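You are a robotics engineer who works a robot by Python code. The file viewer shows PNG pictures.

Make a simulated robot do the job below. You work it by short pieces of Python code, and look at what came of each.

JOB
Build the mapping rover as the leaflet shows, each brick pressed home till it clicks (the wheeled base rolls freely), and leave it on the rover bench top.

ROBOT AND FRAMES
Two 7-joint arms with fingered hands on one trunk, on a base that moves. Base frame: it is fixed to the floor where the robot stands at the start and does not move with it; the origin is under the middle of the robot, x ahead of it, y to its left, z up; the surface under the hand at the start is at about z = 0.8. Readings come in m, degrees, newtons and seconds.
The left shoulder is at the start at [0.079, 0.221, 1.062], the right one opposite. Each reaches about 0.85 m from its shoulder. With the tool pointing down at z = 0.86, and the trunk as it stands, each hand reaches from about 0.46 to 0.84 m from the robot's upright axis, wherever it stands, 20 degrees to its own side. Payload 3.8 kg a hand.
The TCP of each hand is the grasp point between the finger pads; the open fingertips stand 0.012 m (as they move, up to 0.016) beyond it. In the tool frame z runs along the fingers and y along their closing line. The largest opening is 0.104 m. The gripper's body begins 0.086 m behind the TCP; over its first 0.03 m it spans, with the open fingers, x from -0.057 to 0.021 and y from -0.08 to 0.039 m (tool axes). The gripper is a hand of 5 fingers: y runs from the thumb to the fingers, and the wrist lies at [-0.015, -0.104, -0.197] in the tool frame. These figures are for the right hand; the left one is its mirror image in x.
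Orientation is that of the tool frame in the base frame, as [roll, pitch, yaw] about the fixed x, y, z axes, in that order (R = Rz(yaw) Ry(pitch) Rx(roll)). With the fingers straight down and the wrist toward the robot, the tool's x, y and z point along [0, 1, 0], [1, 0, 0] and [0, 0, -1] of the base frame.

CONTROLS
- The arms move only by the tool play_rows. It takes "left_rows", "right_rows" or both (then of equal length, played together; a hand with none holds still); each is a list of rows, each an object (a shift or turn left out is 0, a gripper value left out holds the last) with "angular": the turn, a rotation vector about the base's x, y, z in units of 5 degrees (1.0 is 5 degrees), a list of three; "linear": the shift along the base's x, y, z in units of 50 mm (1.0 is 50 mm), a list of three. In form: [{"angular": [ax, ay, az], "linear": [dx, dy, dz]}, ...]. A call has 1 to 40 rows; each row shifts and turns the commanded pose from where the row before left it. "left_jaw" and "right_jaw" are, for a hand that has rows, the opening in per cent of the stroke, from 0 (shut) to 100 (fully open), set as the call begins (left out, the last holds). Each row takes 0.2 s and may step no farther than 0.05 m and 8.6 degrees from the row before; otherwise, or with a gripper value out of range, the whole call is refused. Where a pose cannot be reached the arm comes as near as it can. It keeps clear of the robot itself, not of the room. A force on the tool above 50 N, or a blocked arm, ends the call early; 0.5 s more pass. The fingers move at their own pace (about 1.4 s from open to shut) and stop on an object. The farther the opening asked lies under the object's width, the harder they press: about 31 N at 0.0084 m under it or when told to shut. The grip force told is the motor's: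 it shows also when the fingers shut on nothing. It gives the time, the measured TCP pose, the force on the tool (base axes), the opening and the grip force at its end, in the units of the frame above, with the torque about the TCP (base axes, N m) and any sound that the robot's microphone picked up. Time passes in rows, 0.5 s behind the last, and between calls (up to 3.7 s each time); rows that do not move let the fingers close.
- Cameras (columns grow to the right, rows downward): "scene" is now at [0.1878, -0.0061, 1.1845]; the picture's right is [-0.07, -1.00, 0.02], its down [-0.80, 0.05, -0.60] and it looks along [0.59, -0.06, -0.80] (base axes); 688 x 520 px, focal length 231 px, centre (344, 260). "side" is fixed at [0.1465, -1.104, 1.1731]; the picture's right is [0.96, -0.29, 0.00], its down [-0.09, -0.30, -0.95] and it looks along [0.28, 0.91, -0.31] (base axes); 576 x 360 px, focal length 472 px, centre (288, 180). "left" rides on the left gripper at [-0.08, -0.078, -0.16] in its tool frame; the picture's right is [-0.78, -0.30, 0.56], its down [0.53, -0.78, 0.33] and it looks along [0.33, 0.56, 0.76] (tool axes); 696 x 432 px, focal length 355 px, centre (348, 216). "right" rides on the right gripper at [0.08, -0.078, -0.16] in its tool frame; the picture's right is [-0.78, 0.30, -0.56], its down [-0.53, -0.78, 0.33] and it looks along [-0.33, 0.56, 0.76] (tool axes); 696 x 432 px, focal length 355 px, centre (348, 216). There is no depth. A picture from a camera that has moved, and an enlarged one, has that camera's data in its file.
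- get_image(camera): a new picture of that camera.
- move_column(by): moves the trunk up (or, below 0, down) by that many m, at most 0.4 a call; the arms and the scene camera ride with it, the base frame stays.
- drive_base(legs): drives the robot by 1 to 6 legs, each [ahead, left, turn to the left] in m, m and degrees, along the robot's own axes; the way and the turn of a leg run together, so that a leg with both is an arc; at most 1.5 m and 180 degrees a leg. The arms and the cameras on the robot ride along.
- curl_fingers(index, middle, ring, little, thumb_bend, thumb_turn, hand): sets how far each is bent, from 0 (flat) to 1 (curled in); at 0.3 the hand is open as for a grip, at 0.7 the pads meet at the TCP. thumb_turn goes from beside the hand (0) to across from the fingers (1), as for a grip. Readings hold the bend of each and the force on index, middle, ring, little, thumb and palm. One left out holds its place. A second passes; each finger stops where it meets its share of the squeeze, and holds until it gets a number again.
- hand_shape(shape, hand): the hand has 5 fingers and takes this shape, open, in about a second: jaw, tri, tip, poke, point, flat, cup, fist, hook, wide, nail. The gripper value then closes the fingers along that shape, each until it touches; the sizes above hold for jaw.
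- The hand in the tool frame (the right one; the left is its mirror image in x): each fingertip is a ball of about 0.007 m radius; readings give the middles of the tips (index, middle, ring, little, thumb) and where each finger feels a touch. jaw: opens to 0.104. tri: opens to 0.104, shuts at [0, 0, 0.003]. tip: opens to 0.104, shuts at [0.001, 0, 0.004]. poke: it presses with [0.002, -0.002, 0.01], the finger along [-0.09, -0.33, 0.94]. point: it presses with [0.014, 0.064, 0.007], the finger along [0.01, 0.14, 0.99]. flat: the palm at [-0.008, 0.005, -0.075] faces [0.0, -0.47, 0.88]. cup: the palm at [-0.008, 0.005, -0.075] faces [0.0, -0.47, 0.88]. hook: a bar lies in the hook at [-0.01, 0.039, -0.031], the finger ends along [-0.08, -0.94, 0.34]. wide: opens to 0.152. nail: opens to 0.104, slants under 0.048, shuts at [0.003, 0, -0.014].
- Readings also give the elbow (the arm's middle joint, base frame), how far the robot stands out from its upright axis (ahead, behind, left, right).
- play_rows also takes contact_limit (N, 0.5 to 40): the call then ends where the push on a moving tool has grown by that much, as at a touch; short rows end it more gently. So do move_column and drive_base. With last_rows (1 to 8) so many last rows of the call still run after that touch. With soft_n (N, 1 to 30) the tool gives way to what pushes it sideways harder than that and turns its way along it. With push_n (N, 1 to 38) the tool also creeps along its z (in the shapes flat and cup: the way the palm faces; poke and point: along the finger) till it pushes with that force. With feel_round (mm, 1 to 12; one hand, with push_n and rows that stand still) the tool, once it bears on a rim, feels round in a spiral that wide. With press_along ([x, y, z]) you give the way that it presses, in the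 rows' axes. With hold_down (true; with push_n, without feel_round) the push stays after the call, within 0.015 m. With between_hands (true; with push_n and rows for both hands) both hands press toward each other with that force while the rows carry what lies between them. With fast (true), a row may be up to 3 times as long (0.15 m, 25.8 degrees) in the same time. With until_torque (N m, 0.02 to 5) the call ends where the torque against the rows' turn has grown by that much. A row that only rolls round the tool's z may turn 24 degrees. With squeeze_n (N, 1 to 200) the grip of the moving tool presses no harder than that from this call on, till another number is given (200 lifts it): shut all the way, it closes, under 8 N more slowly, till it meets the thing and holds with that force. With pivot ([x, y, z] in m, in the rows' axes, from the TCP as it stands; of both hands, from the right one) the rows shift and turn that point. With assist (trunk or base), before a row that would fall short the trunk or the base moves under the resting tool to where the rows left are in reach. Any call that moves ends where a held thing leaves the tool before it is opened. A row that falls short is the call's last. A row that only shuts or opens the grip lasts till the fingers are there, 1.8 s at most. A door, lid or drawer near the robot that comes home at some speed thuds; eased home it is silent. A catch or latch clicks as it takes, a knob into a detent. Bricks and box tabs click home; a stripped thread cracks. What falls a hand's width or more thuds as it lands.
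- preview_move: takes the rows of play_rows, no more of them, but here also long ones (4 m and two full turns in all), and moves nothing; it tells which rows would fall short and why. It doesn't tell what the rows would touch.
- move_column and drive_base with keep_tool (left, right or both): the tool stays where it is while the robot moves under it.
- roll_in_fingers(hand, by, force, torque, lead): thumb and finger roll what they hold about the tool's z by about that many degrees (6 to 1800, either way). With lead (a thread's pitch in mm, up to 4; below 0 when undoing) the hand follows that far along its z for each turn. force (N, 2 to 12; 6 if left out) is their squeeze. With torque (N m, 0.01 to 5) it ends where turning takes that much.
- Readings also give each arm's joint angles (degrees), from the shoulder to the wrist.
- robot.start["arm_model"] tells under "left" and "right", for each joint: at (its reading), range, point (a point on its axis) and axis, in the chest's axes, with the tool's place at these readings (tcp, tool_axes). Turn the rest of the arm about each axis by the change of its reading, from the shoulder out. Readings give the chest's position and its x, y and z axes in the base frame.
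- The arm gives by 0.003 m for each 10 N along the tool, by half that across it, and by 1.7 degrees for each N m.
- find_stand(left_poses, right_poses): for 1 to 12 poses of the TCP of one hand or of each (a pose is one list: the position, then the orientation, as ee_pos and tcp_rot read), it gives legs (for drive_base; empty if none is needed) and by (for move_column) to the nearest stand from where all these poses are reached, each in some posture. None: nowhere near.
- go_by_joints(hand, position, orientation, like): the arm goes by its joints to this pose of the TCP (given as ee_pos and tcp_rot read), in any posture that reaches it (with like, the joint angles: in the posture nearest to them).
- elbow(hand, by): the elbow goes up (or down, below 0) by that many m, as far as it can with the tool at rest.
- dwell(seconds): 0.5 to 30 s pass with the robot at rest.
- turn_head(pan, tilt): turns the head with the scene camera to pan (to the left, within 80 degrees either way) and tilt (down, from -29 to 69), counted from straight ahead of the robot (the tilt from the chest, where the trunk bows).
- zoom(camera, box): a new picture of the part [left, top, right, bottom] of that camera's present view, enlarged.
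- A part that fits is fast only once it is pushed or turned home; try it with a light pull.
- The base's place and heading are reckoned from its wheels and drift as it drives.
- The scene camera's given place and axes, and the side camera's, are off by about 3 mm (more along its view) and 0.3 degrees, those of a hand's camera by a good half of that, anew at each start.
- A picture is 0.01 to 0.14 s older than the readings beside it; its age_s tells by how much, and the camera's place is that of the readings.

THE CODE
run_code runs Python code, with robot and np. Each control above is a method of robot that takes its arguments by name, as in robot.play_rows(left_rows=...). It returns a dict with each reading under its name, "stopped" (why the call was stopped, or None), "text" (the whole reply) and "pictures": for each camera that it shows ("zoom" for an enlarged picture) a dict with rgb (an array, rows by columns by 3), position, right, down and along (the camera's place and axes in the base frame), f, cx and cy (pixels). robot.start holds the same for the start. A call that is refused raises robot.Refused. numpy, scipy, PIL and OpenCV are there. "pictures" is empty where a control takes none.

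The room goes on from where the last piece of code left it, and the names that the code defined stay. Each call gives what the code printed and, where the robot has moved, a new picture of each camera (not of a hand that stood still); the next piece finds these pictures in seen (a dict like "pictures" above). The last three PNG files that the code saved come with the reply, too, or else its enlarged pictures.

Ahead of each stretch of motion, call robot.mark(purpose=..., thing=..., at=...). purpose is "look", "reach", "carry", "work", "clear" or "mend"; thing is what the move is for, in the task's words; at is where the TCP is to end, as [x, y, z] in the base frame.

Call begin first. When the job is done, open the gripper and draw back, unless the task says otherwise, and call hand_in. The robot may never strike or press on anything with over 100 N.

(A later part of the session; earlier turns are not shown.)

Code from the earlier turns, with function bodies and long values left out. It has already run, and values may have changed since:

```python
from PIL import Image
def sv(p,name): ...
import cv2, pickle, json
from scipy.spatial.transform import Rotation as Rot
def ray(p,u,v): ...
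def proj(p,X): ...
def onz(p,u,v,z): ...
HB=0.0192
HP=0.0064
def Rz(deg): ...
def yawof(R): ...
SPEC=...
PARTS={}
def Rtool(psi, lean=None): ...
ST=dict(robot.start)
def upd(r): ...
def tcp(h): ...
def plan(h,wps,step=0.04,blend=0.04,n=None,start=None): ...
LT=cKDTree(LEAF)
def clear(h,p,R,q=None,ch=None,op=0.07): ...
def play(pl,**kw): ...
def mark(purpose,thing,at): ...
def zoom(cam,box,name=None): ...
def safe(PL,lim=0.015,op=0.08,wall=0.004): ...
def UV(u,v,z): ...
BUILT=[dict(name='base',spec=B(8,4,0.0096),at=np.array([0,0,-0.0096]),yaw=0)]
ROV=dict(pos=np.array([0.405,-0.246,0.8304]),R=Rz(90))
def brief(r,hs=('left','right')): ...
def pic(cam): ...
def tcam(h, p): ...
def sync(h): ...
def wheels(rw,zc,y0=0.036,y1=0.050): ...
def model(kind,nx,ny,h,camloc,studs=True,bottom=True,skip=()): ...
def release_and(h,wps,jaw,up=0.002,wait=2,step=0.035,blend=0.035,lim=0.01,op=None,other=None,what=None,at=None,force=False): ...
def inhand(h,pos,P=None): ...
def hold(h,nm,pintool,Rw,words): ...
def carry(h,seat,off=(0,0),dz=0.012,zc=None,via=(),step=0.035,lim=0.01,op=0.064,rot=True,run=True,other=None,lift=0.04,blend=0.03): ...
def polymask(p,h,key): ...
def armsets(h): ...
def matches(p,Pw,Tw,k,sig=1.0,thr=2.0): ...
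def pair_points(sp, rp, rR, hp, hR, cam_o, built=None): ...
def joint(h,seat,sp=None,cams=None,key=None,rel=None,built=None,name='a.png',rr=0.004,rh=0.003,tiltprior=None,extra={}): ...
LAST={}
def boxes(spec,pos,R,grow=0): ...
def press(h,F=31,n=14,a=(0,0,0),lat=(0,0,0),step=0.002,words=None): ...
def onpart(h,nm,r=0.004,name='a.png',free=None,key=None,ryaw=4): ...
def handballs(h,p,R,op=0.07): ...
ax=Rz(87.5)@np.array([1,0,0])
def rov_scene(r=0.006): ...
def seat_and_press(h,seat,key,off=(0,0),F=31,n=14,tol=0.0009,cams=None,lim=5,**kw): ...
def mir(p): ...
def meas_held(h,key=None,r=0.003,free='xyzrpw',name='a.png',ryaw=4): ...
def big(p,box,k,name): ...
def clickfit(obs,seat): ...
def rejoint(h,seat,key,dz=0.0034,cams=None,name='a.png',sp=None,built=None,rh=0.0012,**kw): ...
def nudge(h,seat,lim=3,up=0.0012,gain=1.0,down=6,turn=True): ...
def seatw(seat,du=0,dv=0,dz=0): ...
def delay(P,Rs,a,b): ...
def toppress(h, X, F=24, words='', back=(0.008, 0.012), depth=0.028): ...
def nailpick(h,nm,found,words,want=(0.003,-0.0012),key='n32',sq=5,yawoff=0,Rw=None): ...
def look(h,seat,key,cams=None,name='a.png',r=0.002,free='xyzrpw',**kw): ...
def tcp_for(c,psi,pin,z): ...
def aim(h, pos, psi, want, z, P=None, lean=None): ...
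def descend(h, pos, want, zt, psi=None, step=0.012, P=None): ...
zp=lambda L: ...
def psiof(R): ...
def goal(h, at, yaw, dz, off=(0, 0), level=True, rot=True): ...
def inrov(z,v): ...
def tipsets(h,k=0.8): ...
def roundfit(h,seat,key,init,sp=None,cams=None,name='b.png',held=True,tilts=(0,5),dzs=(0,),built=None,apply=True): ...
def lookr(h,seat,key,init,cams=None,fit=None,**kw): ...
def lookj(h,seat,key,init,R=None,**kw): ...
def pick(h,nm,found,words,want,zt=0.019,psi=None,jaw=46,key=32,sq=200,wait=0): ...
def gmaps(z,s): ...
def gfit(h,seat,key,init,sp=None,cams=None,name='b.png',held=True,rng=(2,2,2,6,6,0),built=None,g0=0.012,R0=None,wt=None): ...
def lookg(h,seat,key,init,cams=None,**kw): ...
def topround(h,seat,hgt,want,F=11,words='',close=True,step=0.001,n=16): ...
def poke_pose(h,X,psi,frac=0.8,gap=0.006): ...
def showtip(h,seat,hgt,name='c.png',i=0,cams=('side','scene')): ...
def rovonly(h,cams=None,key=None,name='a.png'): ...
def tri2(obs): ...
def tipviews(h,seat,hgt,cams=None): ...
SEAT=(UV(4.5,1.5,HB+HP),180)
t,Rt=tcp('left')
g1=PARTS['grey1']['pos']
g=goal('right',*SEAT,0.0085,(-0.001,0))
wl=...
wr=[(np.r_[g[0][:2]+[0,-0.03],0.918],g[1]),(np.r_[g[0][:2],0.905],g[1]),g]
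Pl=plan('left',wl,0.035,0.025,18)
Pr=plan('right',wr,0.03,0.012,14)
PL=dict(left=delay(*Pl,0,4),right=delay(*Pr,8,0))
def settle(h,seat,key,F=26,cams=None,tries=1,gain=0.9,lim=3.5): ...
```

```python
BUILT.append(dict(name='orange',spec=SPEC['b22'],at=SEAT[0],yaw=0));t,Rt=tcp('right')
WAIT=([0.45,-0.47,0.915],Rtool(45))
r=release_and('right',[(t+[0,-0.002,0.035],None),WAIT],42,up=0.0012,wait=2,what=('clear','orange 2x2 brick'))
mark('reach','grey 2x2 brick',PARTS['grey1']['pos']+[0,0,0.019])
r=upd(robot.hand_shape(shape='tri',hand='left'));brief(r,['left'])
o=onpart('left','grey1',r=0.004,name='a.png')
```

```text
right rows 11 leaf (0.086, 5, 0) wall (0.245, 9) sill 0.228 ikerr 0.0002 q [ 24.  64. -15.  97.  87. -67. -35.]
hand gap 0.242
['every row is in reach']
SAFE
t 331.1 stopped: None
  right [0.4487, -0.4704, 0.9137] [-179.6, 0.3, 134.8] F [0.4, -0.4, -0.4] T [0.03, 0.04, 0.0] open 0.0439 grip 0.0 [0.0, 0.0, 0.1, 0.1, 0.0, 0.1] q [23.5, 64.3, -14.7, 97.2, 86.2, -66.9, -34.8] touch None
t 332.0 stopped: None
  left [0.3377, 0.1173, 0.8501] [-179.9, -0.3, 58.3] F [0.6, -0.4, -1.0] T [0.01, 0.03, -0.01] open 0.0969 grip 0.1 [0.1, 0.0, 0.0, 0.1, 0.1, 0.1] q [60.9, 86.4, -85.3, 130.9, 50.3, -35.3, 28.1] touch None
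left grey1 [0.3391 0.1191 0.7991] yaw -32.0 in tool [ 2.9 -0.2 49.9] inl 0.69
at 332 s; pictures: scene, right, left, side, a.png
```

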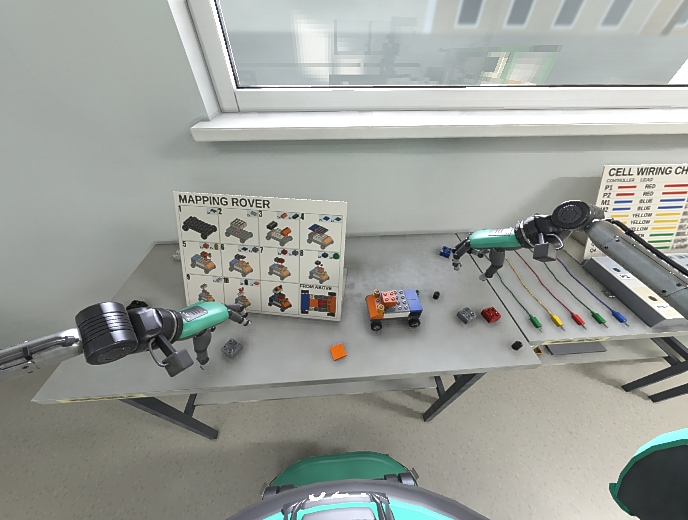

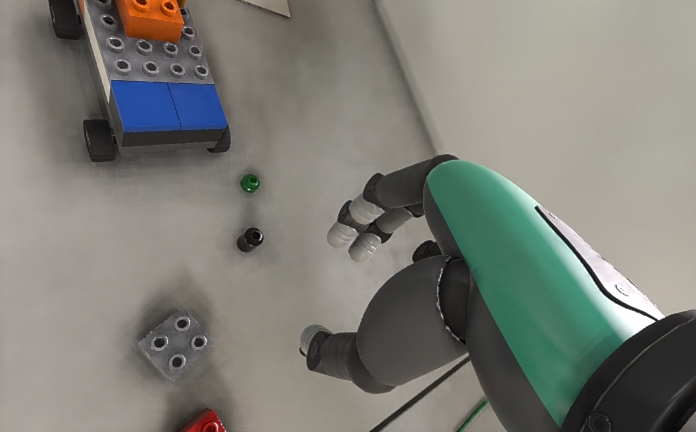

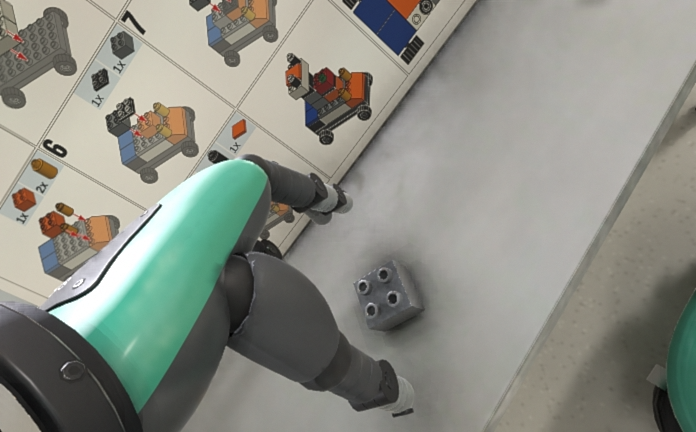

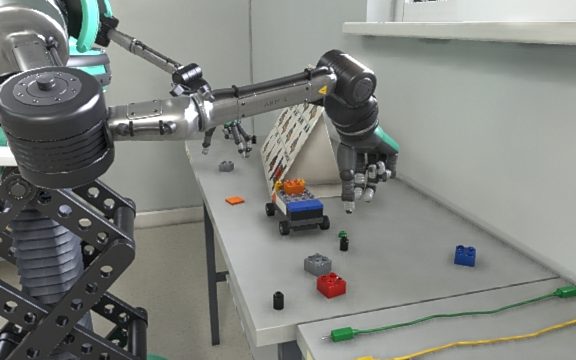

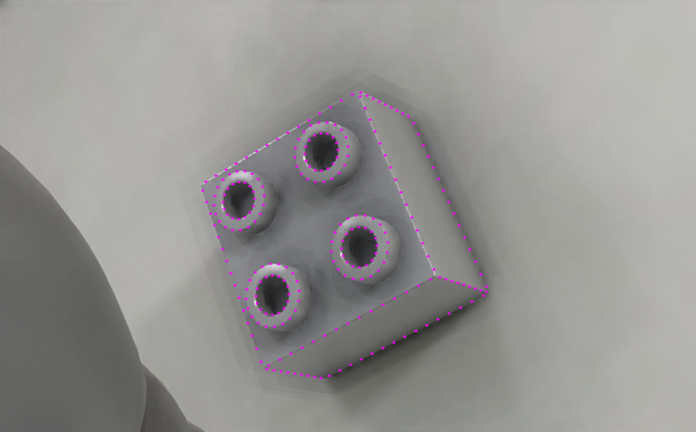

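```python
pick('left','grey1',o,'grey 2x2 brick',(0.0022,-0.001))
SEAT=(UV(2.5,1.5,HB+HP),-90);rov_scene();ROV['R']=Rz(yawof(ROV['R']))
if ST['left_finger_force']>25 and 0.018<ST['left_opening']<0.03:
    r=carry('left',SEAT,off=(-0.003,0),dz=0.009,zc=0.922,via=[([0.366,-0.13,0.922],Rtool(-8))],step=0.035,lift=0.05,op=0.032,blend=0.02)
    if r and not r['stopped']: d,tr=look('left',SEAT,32)
```

```text
t 335.5 stopped: None
  left [0.3392, 0.1172, 0.8196] [180.0, 0.1, 57.8] F [-0.8, 0.2, 0.0] T [-0.04, 0.01, -0.01] open 0.0217 grip 31.3 [16.0, 13.8, 0.0, 0.0, 29.8, 0.0] q [57.8, 83.6, -86.8, 126.8, 46.0, -31.5, 29.5] touch [[-0.0099, 0.0143, 0.0043], [0.0091, 0.0148, 0.0054], None, None, [0.0015, -0.0167, 0.0025]]
  + left_mean force : [0.13, 0.11, 0.14]
[[-0.0101, 0.018, 0.0041], [0.0087, 0.0186, 0.0037], [0.0248, -0.0068, -0.0607], [0.0363, -0.0073, -0.066], [0.0007, -0.0206, 0.0025]]
held [0.3389 0.1191 0.7996] yaw -34.75 tilt [ 0.52 -0.62] in tool [ 2.6 -1.5 18. ] inl 0.35 sd [0.24 0.11 0.34 0.24 0.26 0.18]
rover/scene [ 0.4129 -0.2785  0.83  ] yaw 91.33 tilt [0. 0.] inl 0.66 1453 sd [0.04 0.04 0.06]
left rows 19 leaf (0.049, 1, 12) wall (0.292, 5) sill 0.273 ikerr 0.0001 q [ 69.  -7. -85.  80.  25. -92.  87.]
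hand gap 0.034
['every row is in reach']
SAFE
t 339.7 stopped: None
  left [0.4138, -0.2984, 0.8836] [179.2, 0.3, 94.1] F [-0.4, 0.1, 0.9] T [-0.03, -0.01, -0.01] open 0.0206 grip 30.9 [17.1, 13.8, 0.0, 0.0, 30.9, 0.0] q [74.3, -7.2, -89.6, 79.8, 31.2, -89.8, 91.5] touch [[-0.0096, 0.0143, 0.0039], [0.0073, 0.0151, 0.0019], None, None, [-0.001, -0.0167, 0.0025]]
alone: inl 0.43 [-0.71 -0.99]
part - seat (u,v,z mm) [-6.13 -0.21  7.65] turn [-0.92 -0.94  1.07] sd [0.05 0.06 0.05 0.15 0.12 0.11] {('left', 'rover'): 1003, ('left', 'part'): 214, ('scene', 'rover'): 693, ('scene', 'part'): 34, ('side', 'rover'): 645, ('side', 'part'): 110}
   rover in left [ 0.4113 -0.2772  0.8316] 91.39 [0.26 0.23]
   rover in scene [ 0.4135 -0.2788  0.8292] 91.31 [0.06 0.04]
   rover in side [ 0.415  -0.2729  0.8289] 91.13 [ 0.05 -0.  ]
   in tool [ 0.6 -2.  17.8]
at 340 s; pictures: scene, left, side, a.png
```

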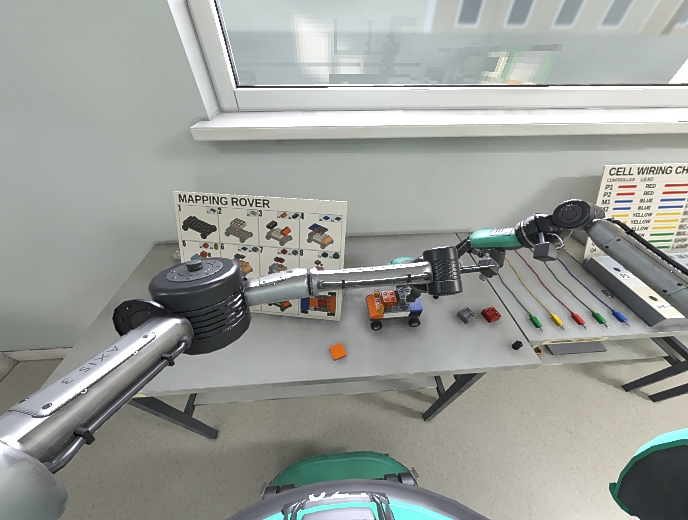

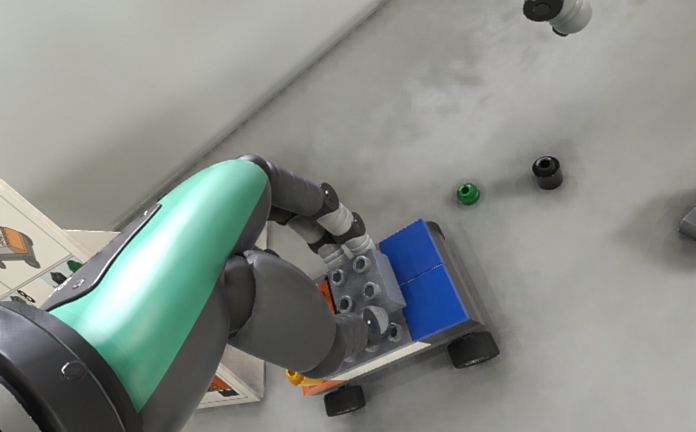

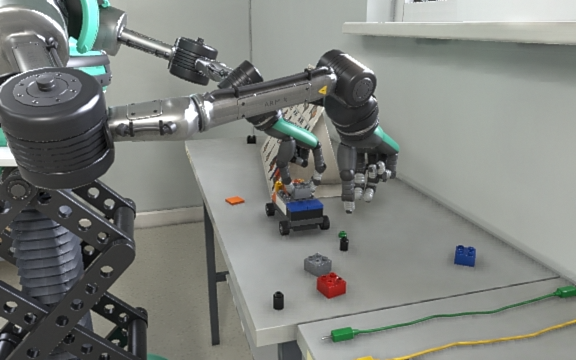

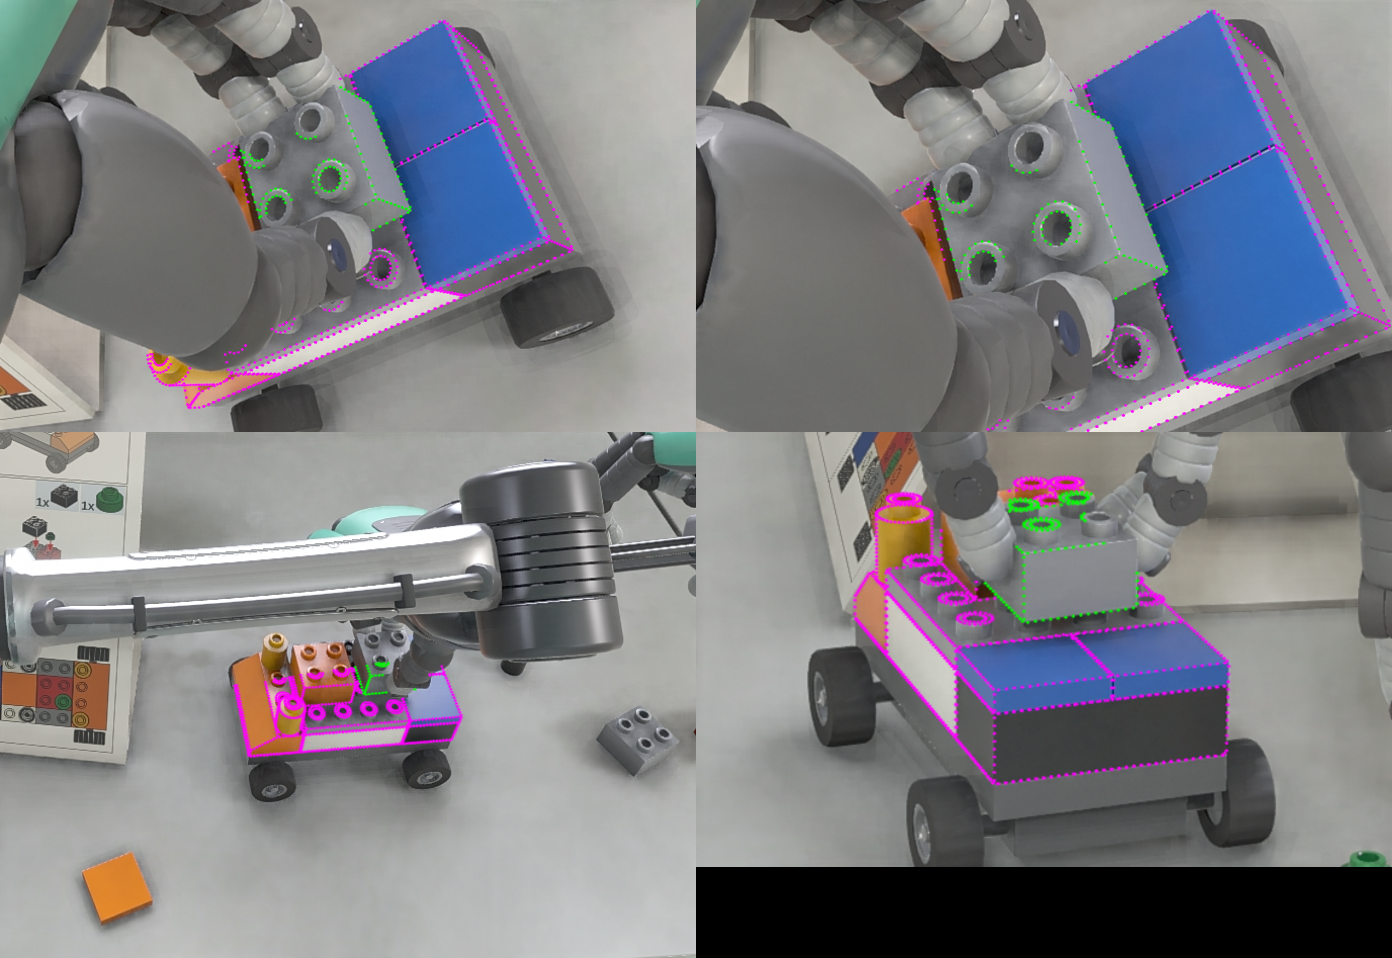

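```python
r=seat_and_press('left',SEAT,32,off=(0.0001,0),F=26,lim=4,tol=0.0007)
```

```text
t 341.6 stopped: stopped in row 7 (left hand): the force on the tool changed by as much as was asked; the commanded pose now lies on the row's line, as far along as the tool got
  left [0.4124, -0.2912, 0.8809] [179.9, 0.8, 93.2] F [0.0, -0.3, 0.9] T [0.01, -0.03, 0.0] open 0.02 grip 30.7 [17.7, 13.1, 0.1, 0.0, 31.2, 0.1] q [73.7, -5.1, -89.3, 81.9, 31.3, -89.1, 90.9] touch [[-0.0093, 0.0143, 0.0036], [0.0095, 0.0138, 0.0035], None, None, [-0.0012, -0.0169, 0.0028]]
part - seat (u,v,z mm) [0.07 1.26 4.34] turn [-0.48 -0.31  1.56] sd [0.05 0.06 0.05 0.15 0.12 0.11] {('left', 'rover'): 1046, ('left', 'part'): 214, ('scene', 'rover'): 705, ('scene', 'part'): 42, ('side', 'rover'): 655, ('side', 'part'): 91}
   rover in left [ 0.4103 -0.2744  0.8328] 91.39 [0.23 0.28]
   rover in scene [ 0.4134 -0.2777  0.8292] 91.31 [0.11 0.03]
   rover in side [ 0.415  -0.2717  0.8289] 91.16 [ 0.07 -0.01]
   in tool [ 1.1 -2.1 17.7]
not pressed
at 342 s; pictures: scene, left, side, a.png
```

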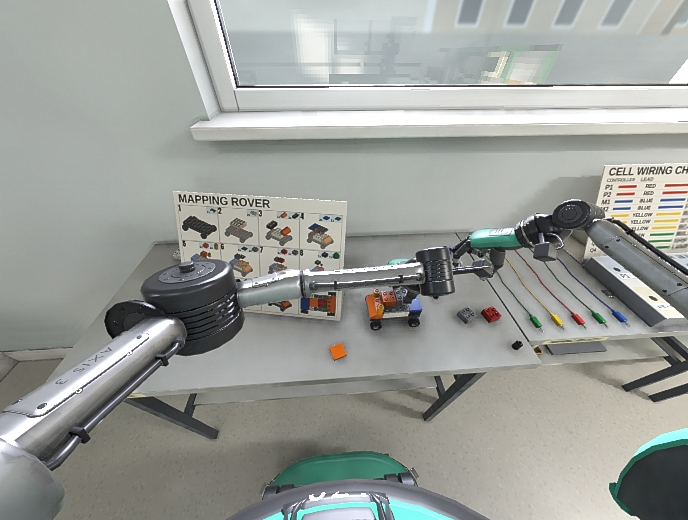

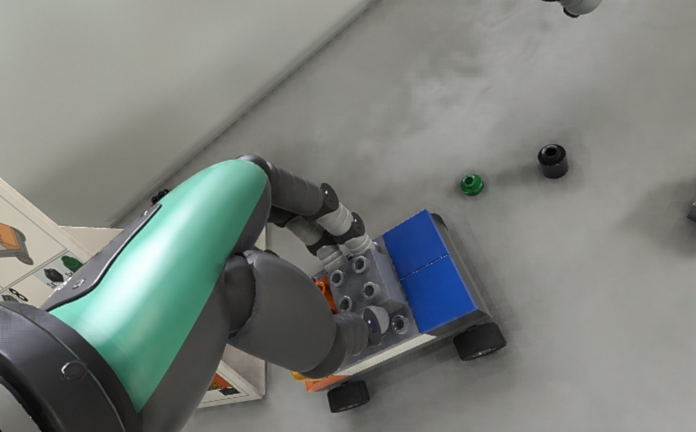

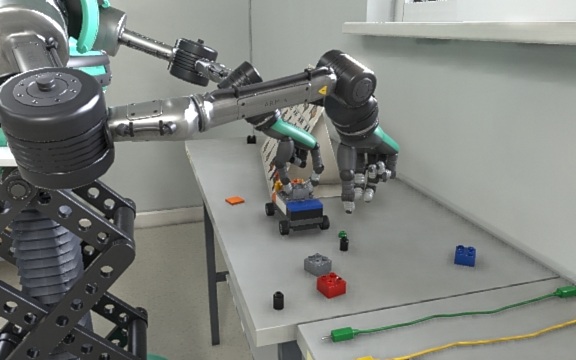

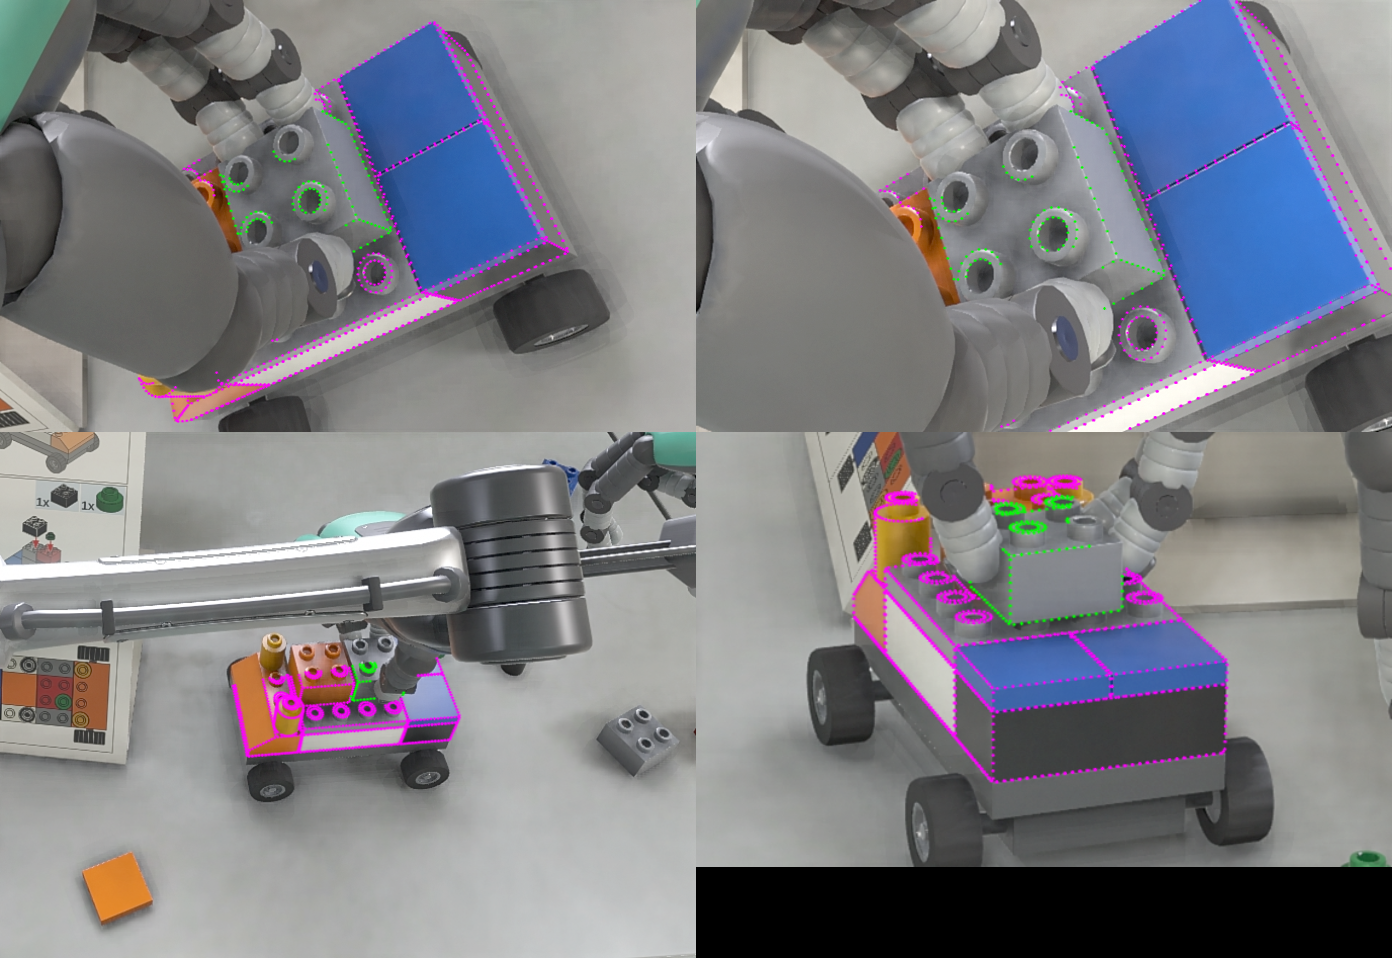

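```python
r=settle('left',SEAT,32)
```

```text
t 343.9 stopped: stopped in row 9 (left hand): the force on the tool changed by as much as was asked; the commanded pose now lies on the row's line, as far along as the tool got
  left [0.414, -0.2918, 0.8792] [179.9, 0.6, 91.6] F [0.0, -0.4, 1.1] T [-0.04, 0.05, -0.02] open 0.0211 grip 30.7 [17.6, 12.8, 0.1, 0.1, 30.8, 0.0] q [73.7, -4.7, -89.3, 82.0, 31.3, -87.9, 89.4] touch [[-0.0071, 0.0145, 0.0041], [0.0096, 0.0154, 0.0029], None, None, [-0.0003, -0.0168, 0.0028]]
part - seat (u,v,z mm) [ 0.19 -0.1   3.25] turn [-0.02 -0.63  0.27] sd [0.06 0.07 0.05 0.16 0.13 0.11] {('left', 'rover'): 1030, ('left', 'part'): 228, ('scene', 'rover'): 740, ('scene', 'part'): 37, ('side', 'rover'): 668, ('side', 'part'): 90}
   rover in left [ 0.4104 -0.2741  0.8314] 92.07 [0.26 0.26]
   rover in scene [ 0.4133 -0.2772  0.829 ] 92.06 [0.08 0.05]
   rover in side [ 0.4147 -0.2712  0.829 ] 91.84 [ 0.06 -0.02]
   in tool [ 2.1 -2.2 18.2]
t 346.8 stopped: stopped in row 11 (left hand): the force on the tool changed by as much as was asked; the commanded pose now lies on the row's line, as far along as the tool got
  left [0.4148, -0.2943, 0.8758] [179.4, 1.6, 91.3] F [-1.8, -0.2, 4.8] T [-0.02, 0.01, 0.0] open 0.0217 grip 30.8 [16.8, 13.8, 0.0, 0.1, 32.1, 0.0] q [72.8, -4.6, -89.2, 81.7, 30.0, -86.8, 89.5] touch [[-0.0068, 0.0141, 0.0041], [0.0087, 0.0144, 0.0029], None, None, [0.0005, -0.018, 0.0031]]
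  + heard : click
part - seat (u,v,z mm) [ 0.11 -0.12 -0.06] turn [-0.45 -0.15 -0.26] sd [0.06 0.07 0.05 0.17 0.13 0.12] {('left', 'rover'): 991, ('left', 'part'): 200, ('scene', 'rover'): 611, ('scene', 'part'): 20, ('side', 'rover'): 631, ('side', 'part'): 94}
   rover in left [ 0.4108 -0.2773  0.8326] 91.83 [0.27 0.25]
   rover in scene [ 0.4146 -0.2796  0.8291] 91.77 [0.11 0.05]
   rover in side [ 0.4159 -0.274   0.829 ] 91.52 [ 0.04 -0.01]
   in tool [ 2.5 -2.6 17.4]
at 347 s; pictures: scene, left, side, a.png, b.png
```

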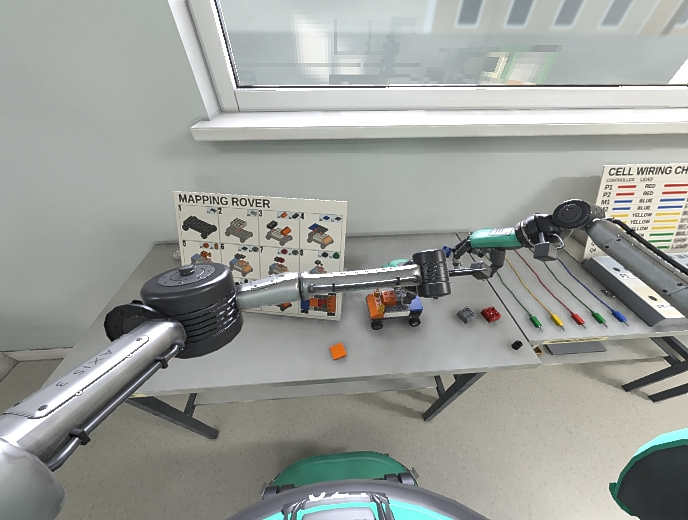

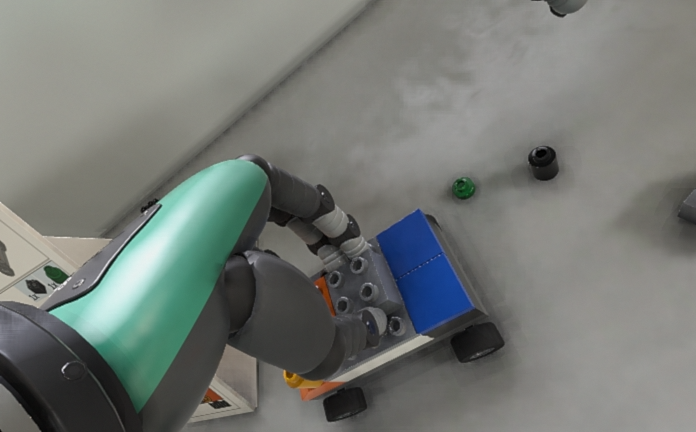

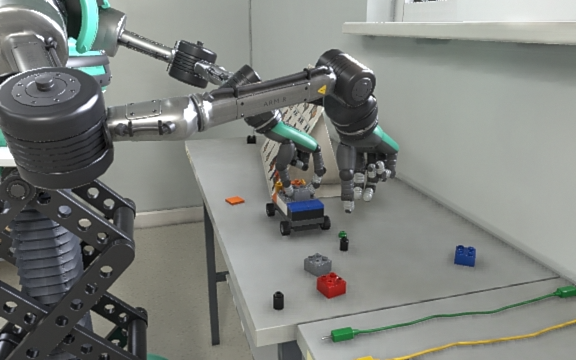

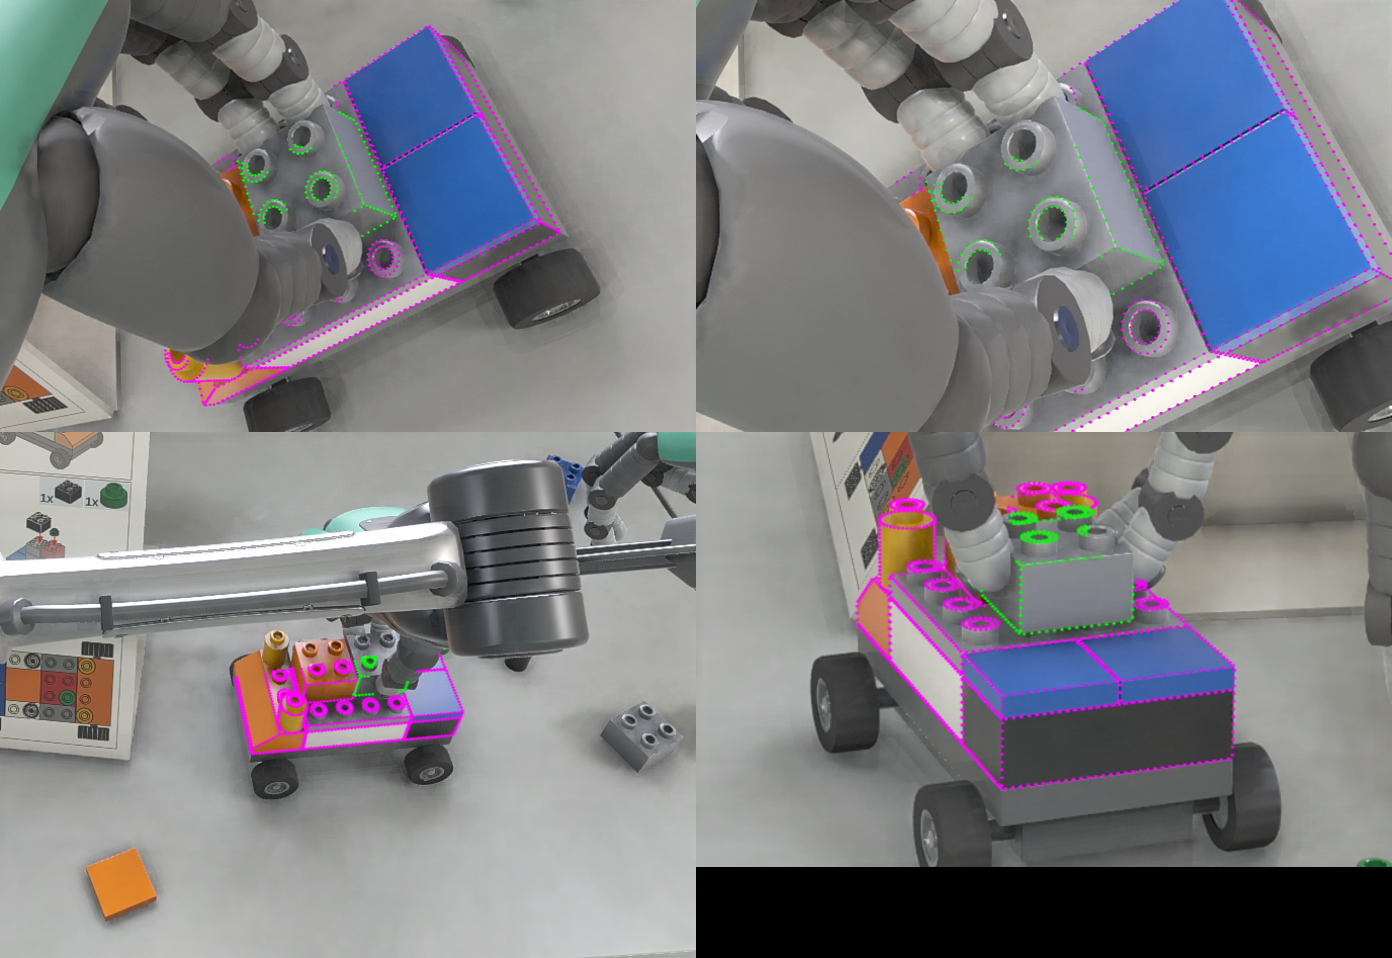

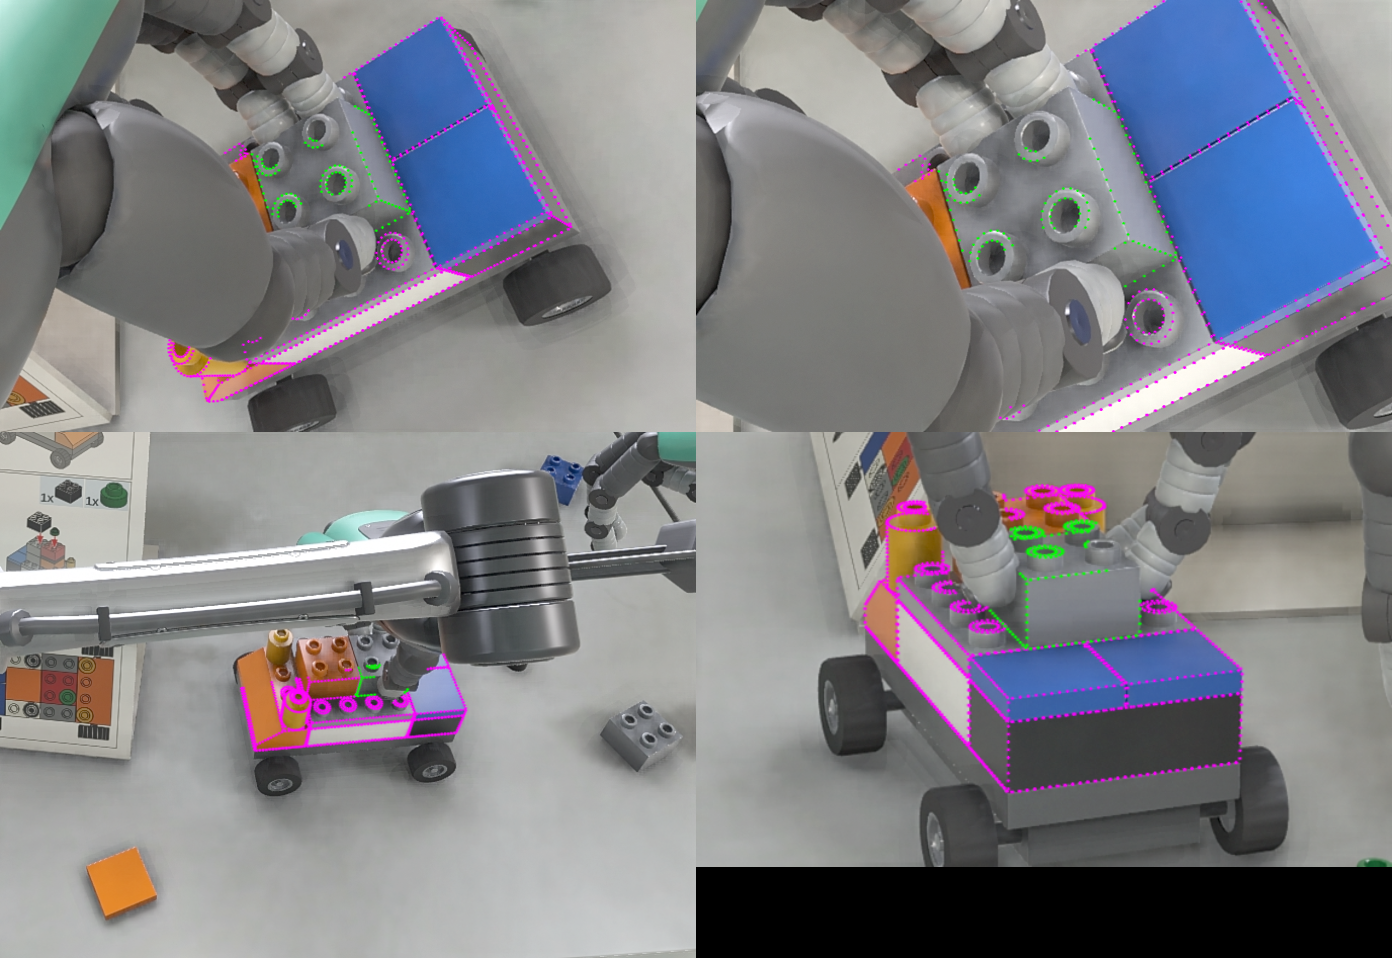

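```python
BUILT.append(dict(name='grey1',spec=SPEC['b22'],at=SEAT[0],yaw=0))
D=LT.data;print(D.shape,D.min(0),D.max(0))
import matplotlib;matplotlib.use('Agg');import matplotlib.pyplot as plt
fig,ax=plt.subplots(1,2,figsize=(13,6));ax[0].scatter(D[:,0],D[:,1],c=D[:,2],s=2);ax[0].plot([0.7085],[0.0225],'ks');ax[0].axvline(0.755);ax[0].axis('equal');ax[0].grid()
m=(D[:,1]<0.03);ax[1].scatter(D[m,0],D[m,2],c=D[m,1],s=2);ax[1].axvline(0.755);ax[1].axis('equal');ax[1].grid();plt.savefig('a.png',dpi=80)
z=zoom('side',[240,55,432,175+40],'b.png')
z2=zoom('left',[80,160,312,304],'c.png')
```

```text
(2520, 3) [ 0.4   -0.175  0.8  ] [0.6512 0.274  1.064 ]
Traceback (most recent call last):
  File "code159", line 3, in <module>
    import matplotlib;matplotlib.use('Agg');import matplotlib.pyplot as plt
    ^^^^^^^^^^^^^^^^^
ModuleNotFoundError: No module named 'matplotlib'
at 347 s; pictures: none, as the robot has not moved
```

```python
def dots(z,X,name,col=(255,0,255),k=1):
    im=np.ascontiguousarray(((np.asarray(z['rgb'])/255.)**0.8*255).astype(np.uint8));im=cv2.resize(im,None,fx=k,fy=k,interpolation=cv2.INTER_CUBIC)
    for a in proj(z,X)*k: 
        if abs(a).max()<5000: cv2.circle(im,(int(a[0]),int(a[1])),1,col,-1)
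    Image.fromarray(im).save(name)
z=zoom('side',[224,55,448,195+0]);dots(z,D[D[:,1]<0.0],'a.png',k=2)
z2=zoom('right',[150,0,500,217],'b.png')
for zz in(0.8,0.85,0.9,0.95,1.0,1.05):
    m=(abs(D[:,2]-zz)<0.006)
    print(zz,[(y,round(D[m&(abs(D[:,1]-y)<0.012),0].max(),3) if (m&(abs(D[:,1]-y)<0.012)).any() else None) for y in(-0.17,-0.14,-0.11,-0.08,-0.04,0.02)])
sv(seen['side'],'c.png') if 0 else None
```

```text
0.8 [(-0.17, np.float64(0.58)), (-0.14, np.float64(0.585)), (-0.11, np.float64(0.59)), (-0.08, np.float64(0.596)), (-0.04, np.float64(0.604)), (0.02, np.float64(0.614))]
0.85 [(-0.17, None), (-0.14, np.float64(0.433)), (-0.11, np.float64(0.564)), (-0.08, np.float64(0.569)), (-0.04, np.float64(0.577)), (0.02, np.float64(0.587))]
0.9 [(-0.17, None), (-0.14, np.float64(0.459)), (-0.11, np.float64(0.542)), (-0.08, np.float64(0.547)), (-0.04, np.float64(0.554)), (0.02, np.float64(0.565))]
0.95 [(-0.17, np.float64(0.485)), (-0.14, np.float64(0.49)), (-0.11, np.float64(0.52)), (-0.08, np.float64(0.525)), (-0.04, np.float64(0.532)), (0.02, np.float64(0.542))]
1.0 [(-0.17, np.float64(0.51)), (-0.14, np.float64(0.515)), (-0.11, np.float64(0.521)), (-0.08, np.float64(0.526)), (-0.04, np.float64(0.532)), (0.02, np.float64(0.542))]
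1.05 [(-0.17, np.float64(0.54)), (-0.14, np.float64(0.547)), (-0.11, np.float64(0.552)), (-0.08, np.float64(0.557)), (-0.04, np.float64(0.564)), (0.02, np.float64(0.574))]
at 347 s; pictures: a.png, b.png
```

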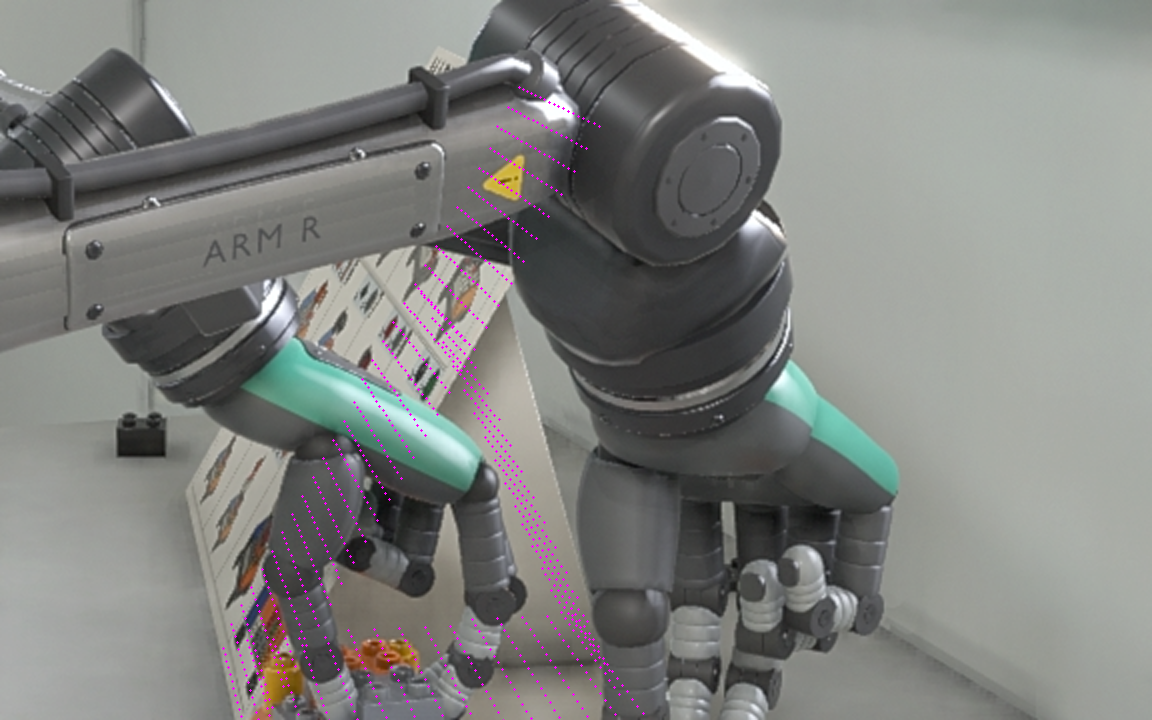

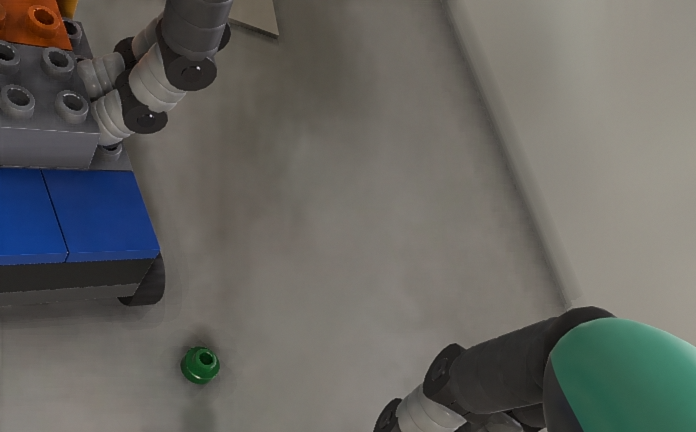

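```python
ax_=np.array([0.473-0.40,0.274+0.145,0]);ax_/=np.linalg.norm(ax_)
b=onz(z,600/2,662/2,0.802);print('strut bottom',b)
for uv in[(510,300),(545,430),(575,560)]:
    o,dr=ray(z,uv[0]/2,uv[1]/2);s=((b-o)@ax_)/(dr@ax_);print(o+dr*s)
P=pic('left');print('bplate by left',onz(P,153,207,0.806));print(onz(z2,278,38,0.802),'foot corner');print('wall foot',onz(z2,445,10,0.8),onz(z2,562,300,0.8))
z3=zoom('left',[116,180,232,252],'a.png')
```

```text
strut bottom [ 0.5894 -0.0875  0.802 ]
[ 0.5422 -0.0793  0.9773]
[ 0.5599 -0.0823  0.9165]
[ 0.5758 -0.0851  0.8533]
bplate by left [0.7035 0.0091 0.806 ]
[ 0.5825 -0.174   0.802 ] foot corner
wall foot [ 0.7477 -0.1138  0.8   ] [ 0.7471 -0.3496  0.8   ]
at 347 s; pictures: a.png
```

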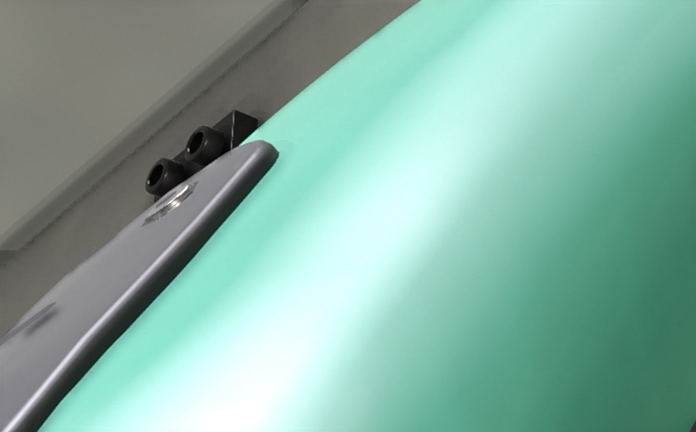

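```python
from scipy.spatial import cKDTree
st=np.array([np.array([0.590,-0.0875,0.802])*(1-a)+np.array([0.533,-0.078,1.012])*a+ax_*s for a in np.linspace(0,1,30) for s in np.linspace(0,0.30,40)])
LT=cKDTree(np.vstack([D,st]))
BP=np.array([0.7085,0.0225,0.8])
print('pinch, psi 87')
for lx in(10,13,16,19,22,25):
    R=Rtool(87,[0,-lx,0]);X=BP+[0,0,0.002]-R@[0,0,-0.006];print(lx,clear('right',X,R,op=0.04),X.round(3))
print('one finger in the middle')
best=[]
for psi in range(30,131,10):
  for lx in range(0,46,5):
    for ly in range(-10,41,10):
        R=Rot.from_rotvec(np.radians([ly,0,0])).as_matrix()@Rtool(psi,[0,-lx,0]);X=BP+[0,0,0.0145]-R@[0.0028,0.0008,0.0024]
        c=clear('right',X,R,op=0.0);B_,r_=handballs('right',X,R,0.0);low=(B_[3:,2]-r_[3:]).min()-0.8
        best.append((min(c['leaf'][0],c['wall'][0],low),psi,lx,ly,c['leaf'],c['wall'],round(low,3),B_[13].round(3)))
best.sort(key=lambda b:-b[0])
for b in best[:14]: print(b)
```

```text
pinch, psi 87
10 {'leaf': (np.float64(0.013), 14), 'wall': (np.float64(-0.0), 7), 'sill': np.float64(0.108)} [0.71  0.022 0.796]
13 {'leaf': (np.float64(0.004), 14), 'wall': (np.float64(0.002), 7), 'sill': np.float64(0.11)} [0.71  0.022 0.796]
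16 {'leaf': (np.float64(-0.004), 14), 'wall': (np.float64(0.004), 7), 'sill': np.float64(0.113)} [0.71  0.022 0.796]
19 {'leaf': (np.float64(-0.012), 14), 'wall': (np.float64(0.007), 7), 'sill': np.float64(0.117)} [0.71  0.022 0.796]
22 {'leaf': (np.float64(-0.02), 14), 'wall': (np.float64(0.009), 7), 'sill': np.float64(0.122)} [0.711 0.022 0.796]
25 {'leaf': (np.float64(-0.025), 14), 'wall': (np.float64(0.012), 7), 'sill': np.float64(0.128)} [0.711 0.022 0.797]
one finger in the middle
(np.float64(0.03147660936539798), 120, 30, 20, (np.float64(0.033), 14), (np.float64(0.032), 1), np.float64(0.031), array([ 0.668, -0.125,  0.981]))
(np.float64(0.02664684671804396), 130, 35, 30, (np.float64(0.03), 14), (np.float64(0.031), 2), np.float64(0.027), array([ 0.66 , -0.142,  0.962]))
(np.float64(0.026), 120, 30, 10, (np.float64(0.026), 14), (np.float64(0.032), 1), np.float64(0.028), array([ 0.668, -0.094,  1.004]))
(np.float64(0.026), 130, 30, 20, (np.float64(0.042), 8), (np.float64(0.026), 13), np.float64(0.028), array([ 0.679, -0.115,  0.991]))
(np.float64(0.026), 130, 30, 30, (np.float64(0.044), 8), (np.float64(0.026), 13), np.float64(0.03), array([ 0.679, -0.144,  0.965]))
(np.float64(0.025199848191184815), 130, 30, 40, (np.float64(0.037), 14), (np.float64(0.026), 13), np.float64(0.025), array([ 0.679, -0.167,  0.934]))
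(np.float64(0.025), 120, 30, 30, (np.float64(0.025), 14), (np.float64(0.032), 1), np.float64(0.031), array([ 0.668, -0.152,  0.952]))
(np.float64(0.024563154782610952), 130, 30, 10, (np.float64(0.04), 8), (np.float64(0.026), 13), np.float64(0.025), array([ 0.679, -0.082,  1.012]))
(np.float64(0.023958717829490994), 130, 35, 20, (np.float64(0.036), 8), (np.float64(0.031), 2), np.float64(0.024), array([ 0.66 , -0.114,  0.988]))
(np.float64(0.023), 120, 30, 0, (np.float64(0.023), 14), (np.float64(0.032), 1), np.float64(0.023), array([ 0.668, -0.059,  1.021]))
(np.float64(0.022), 110, 25, 20, (np.float64(0.026), 14), (np.float64(0.022), 7), np.float64(0.036), array([ 0.672, -0.134,  0.974]))
(np.float64(0.02079271834458052), 130, 30, 0, (np.float64(0.038), 8), (np.float64(0.026), 13), np.float64(0.021), array([ 0.679, -0.046,  1.028]))
(np.float64(0.02064896115229975), 130, 35, 10, (np.float64(0.032), 14), (np.float64(0.031), 2), np.float64(0.021), array([ 0.66 , -0.082,  1.009]))
(np.float64(0.02012859133765388), 130, 40, 20, (np.float64(0.024), 14), (np.float64(0.032), 2), np.float64(0.02), array([ 0.642, -0.112,  0.983]))
at 347 s; pictures: none, as the robot has not moved
```

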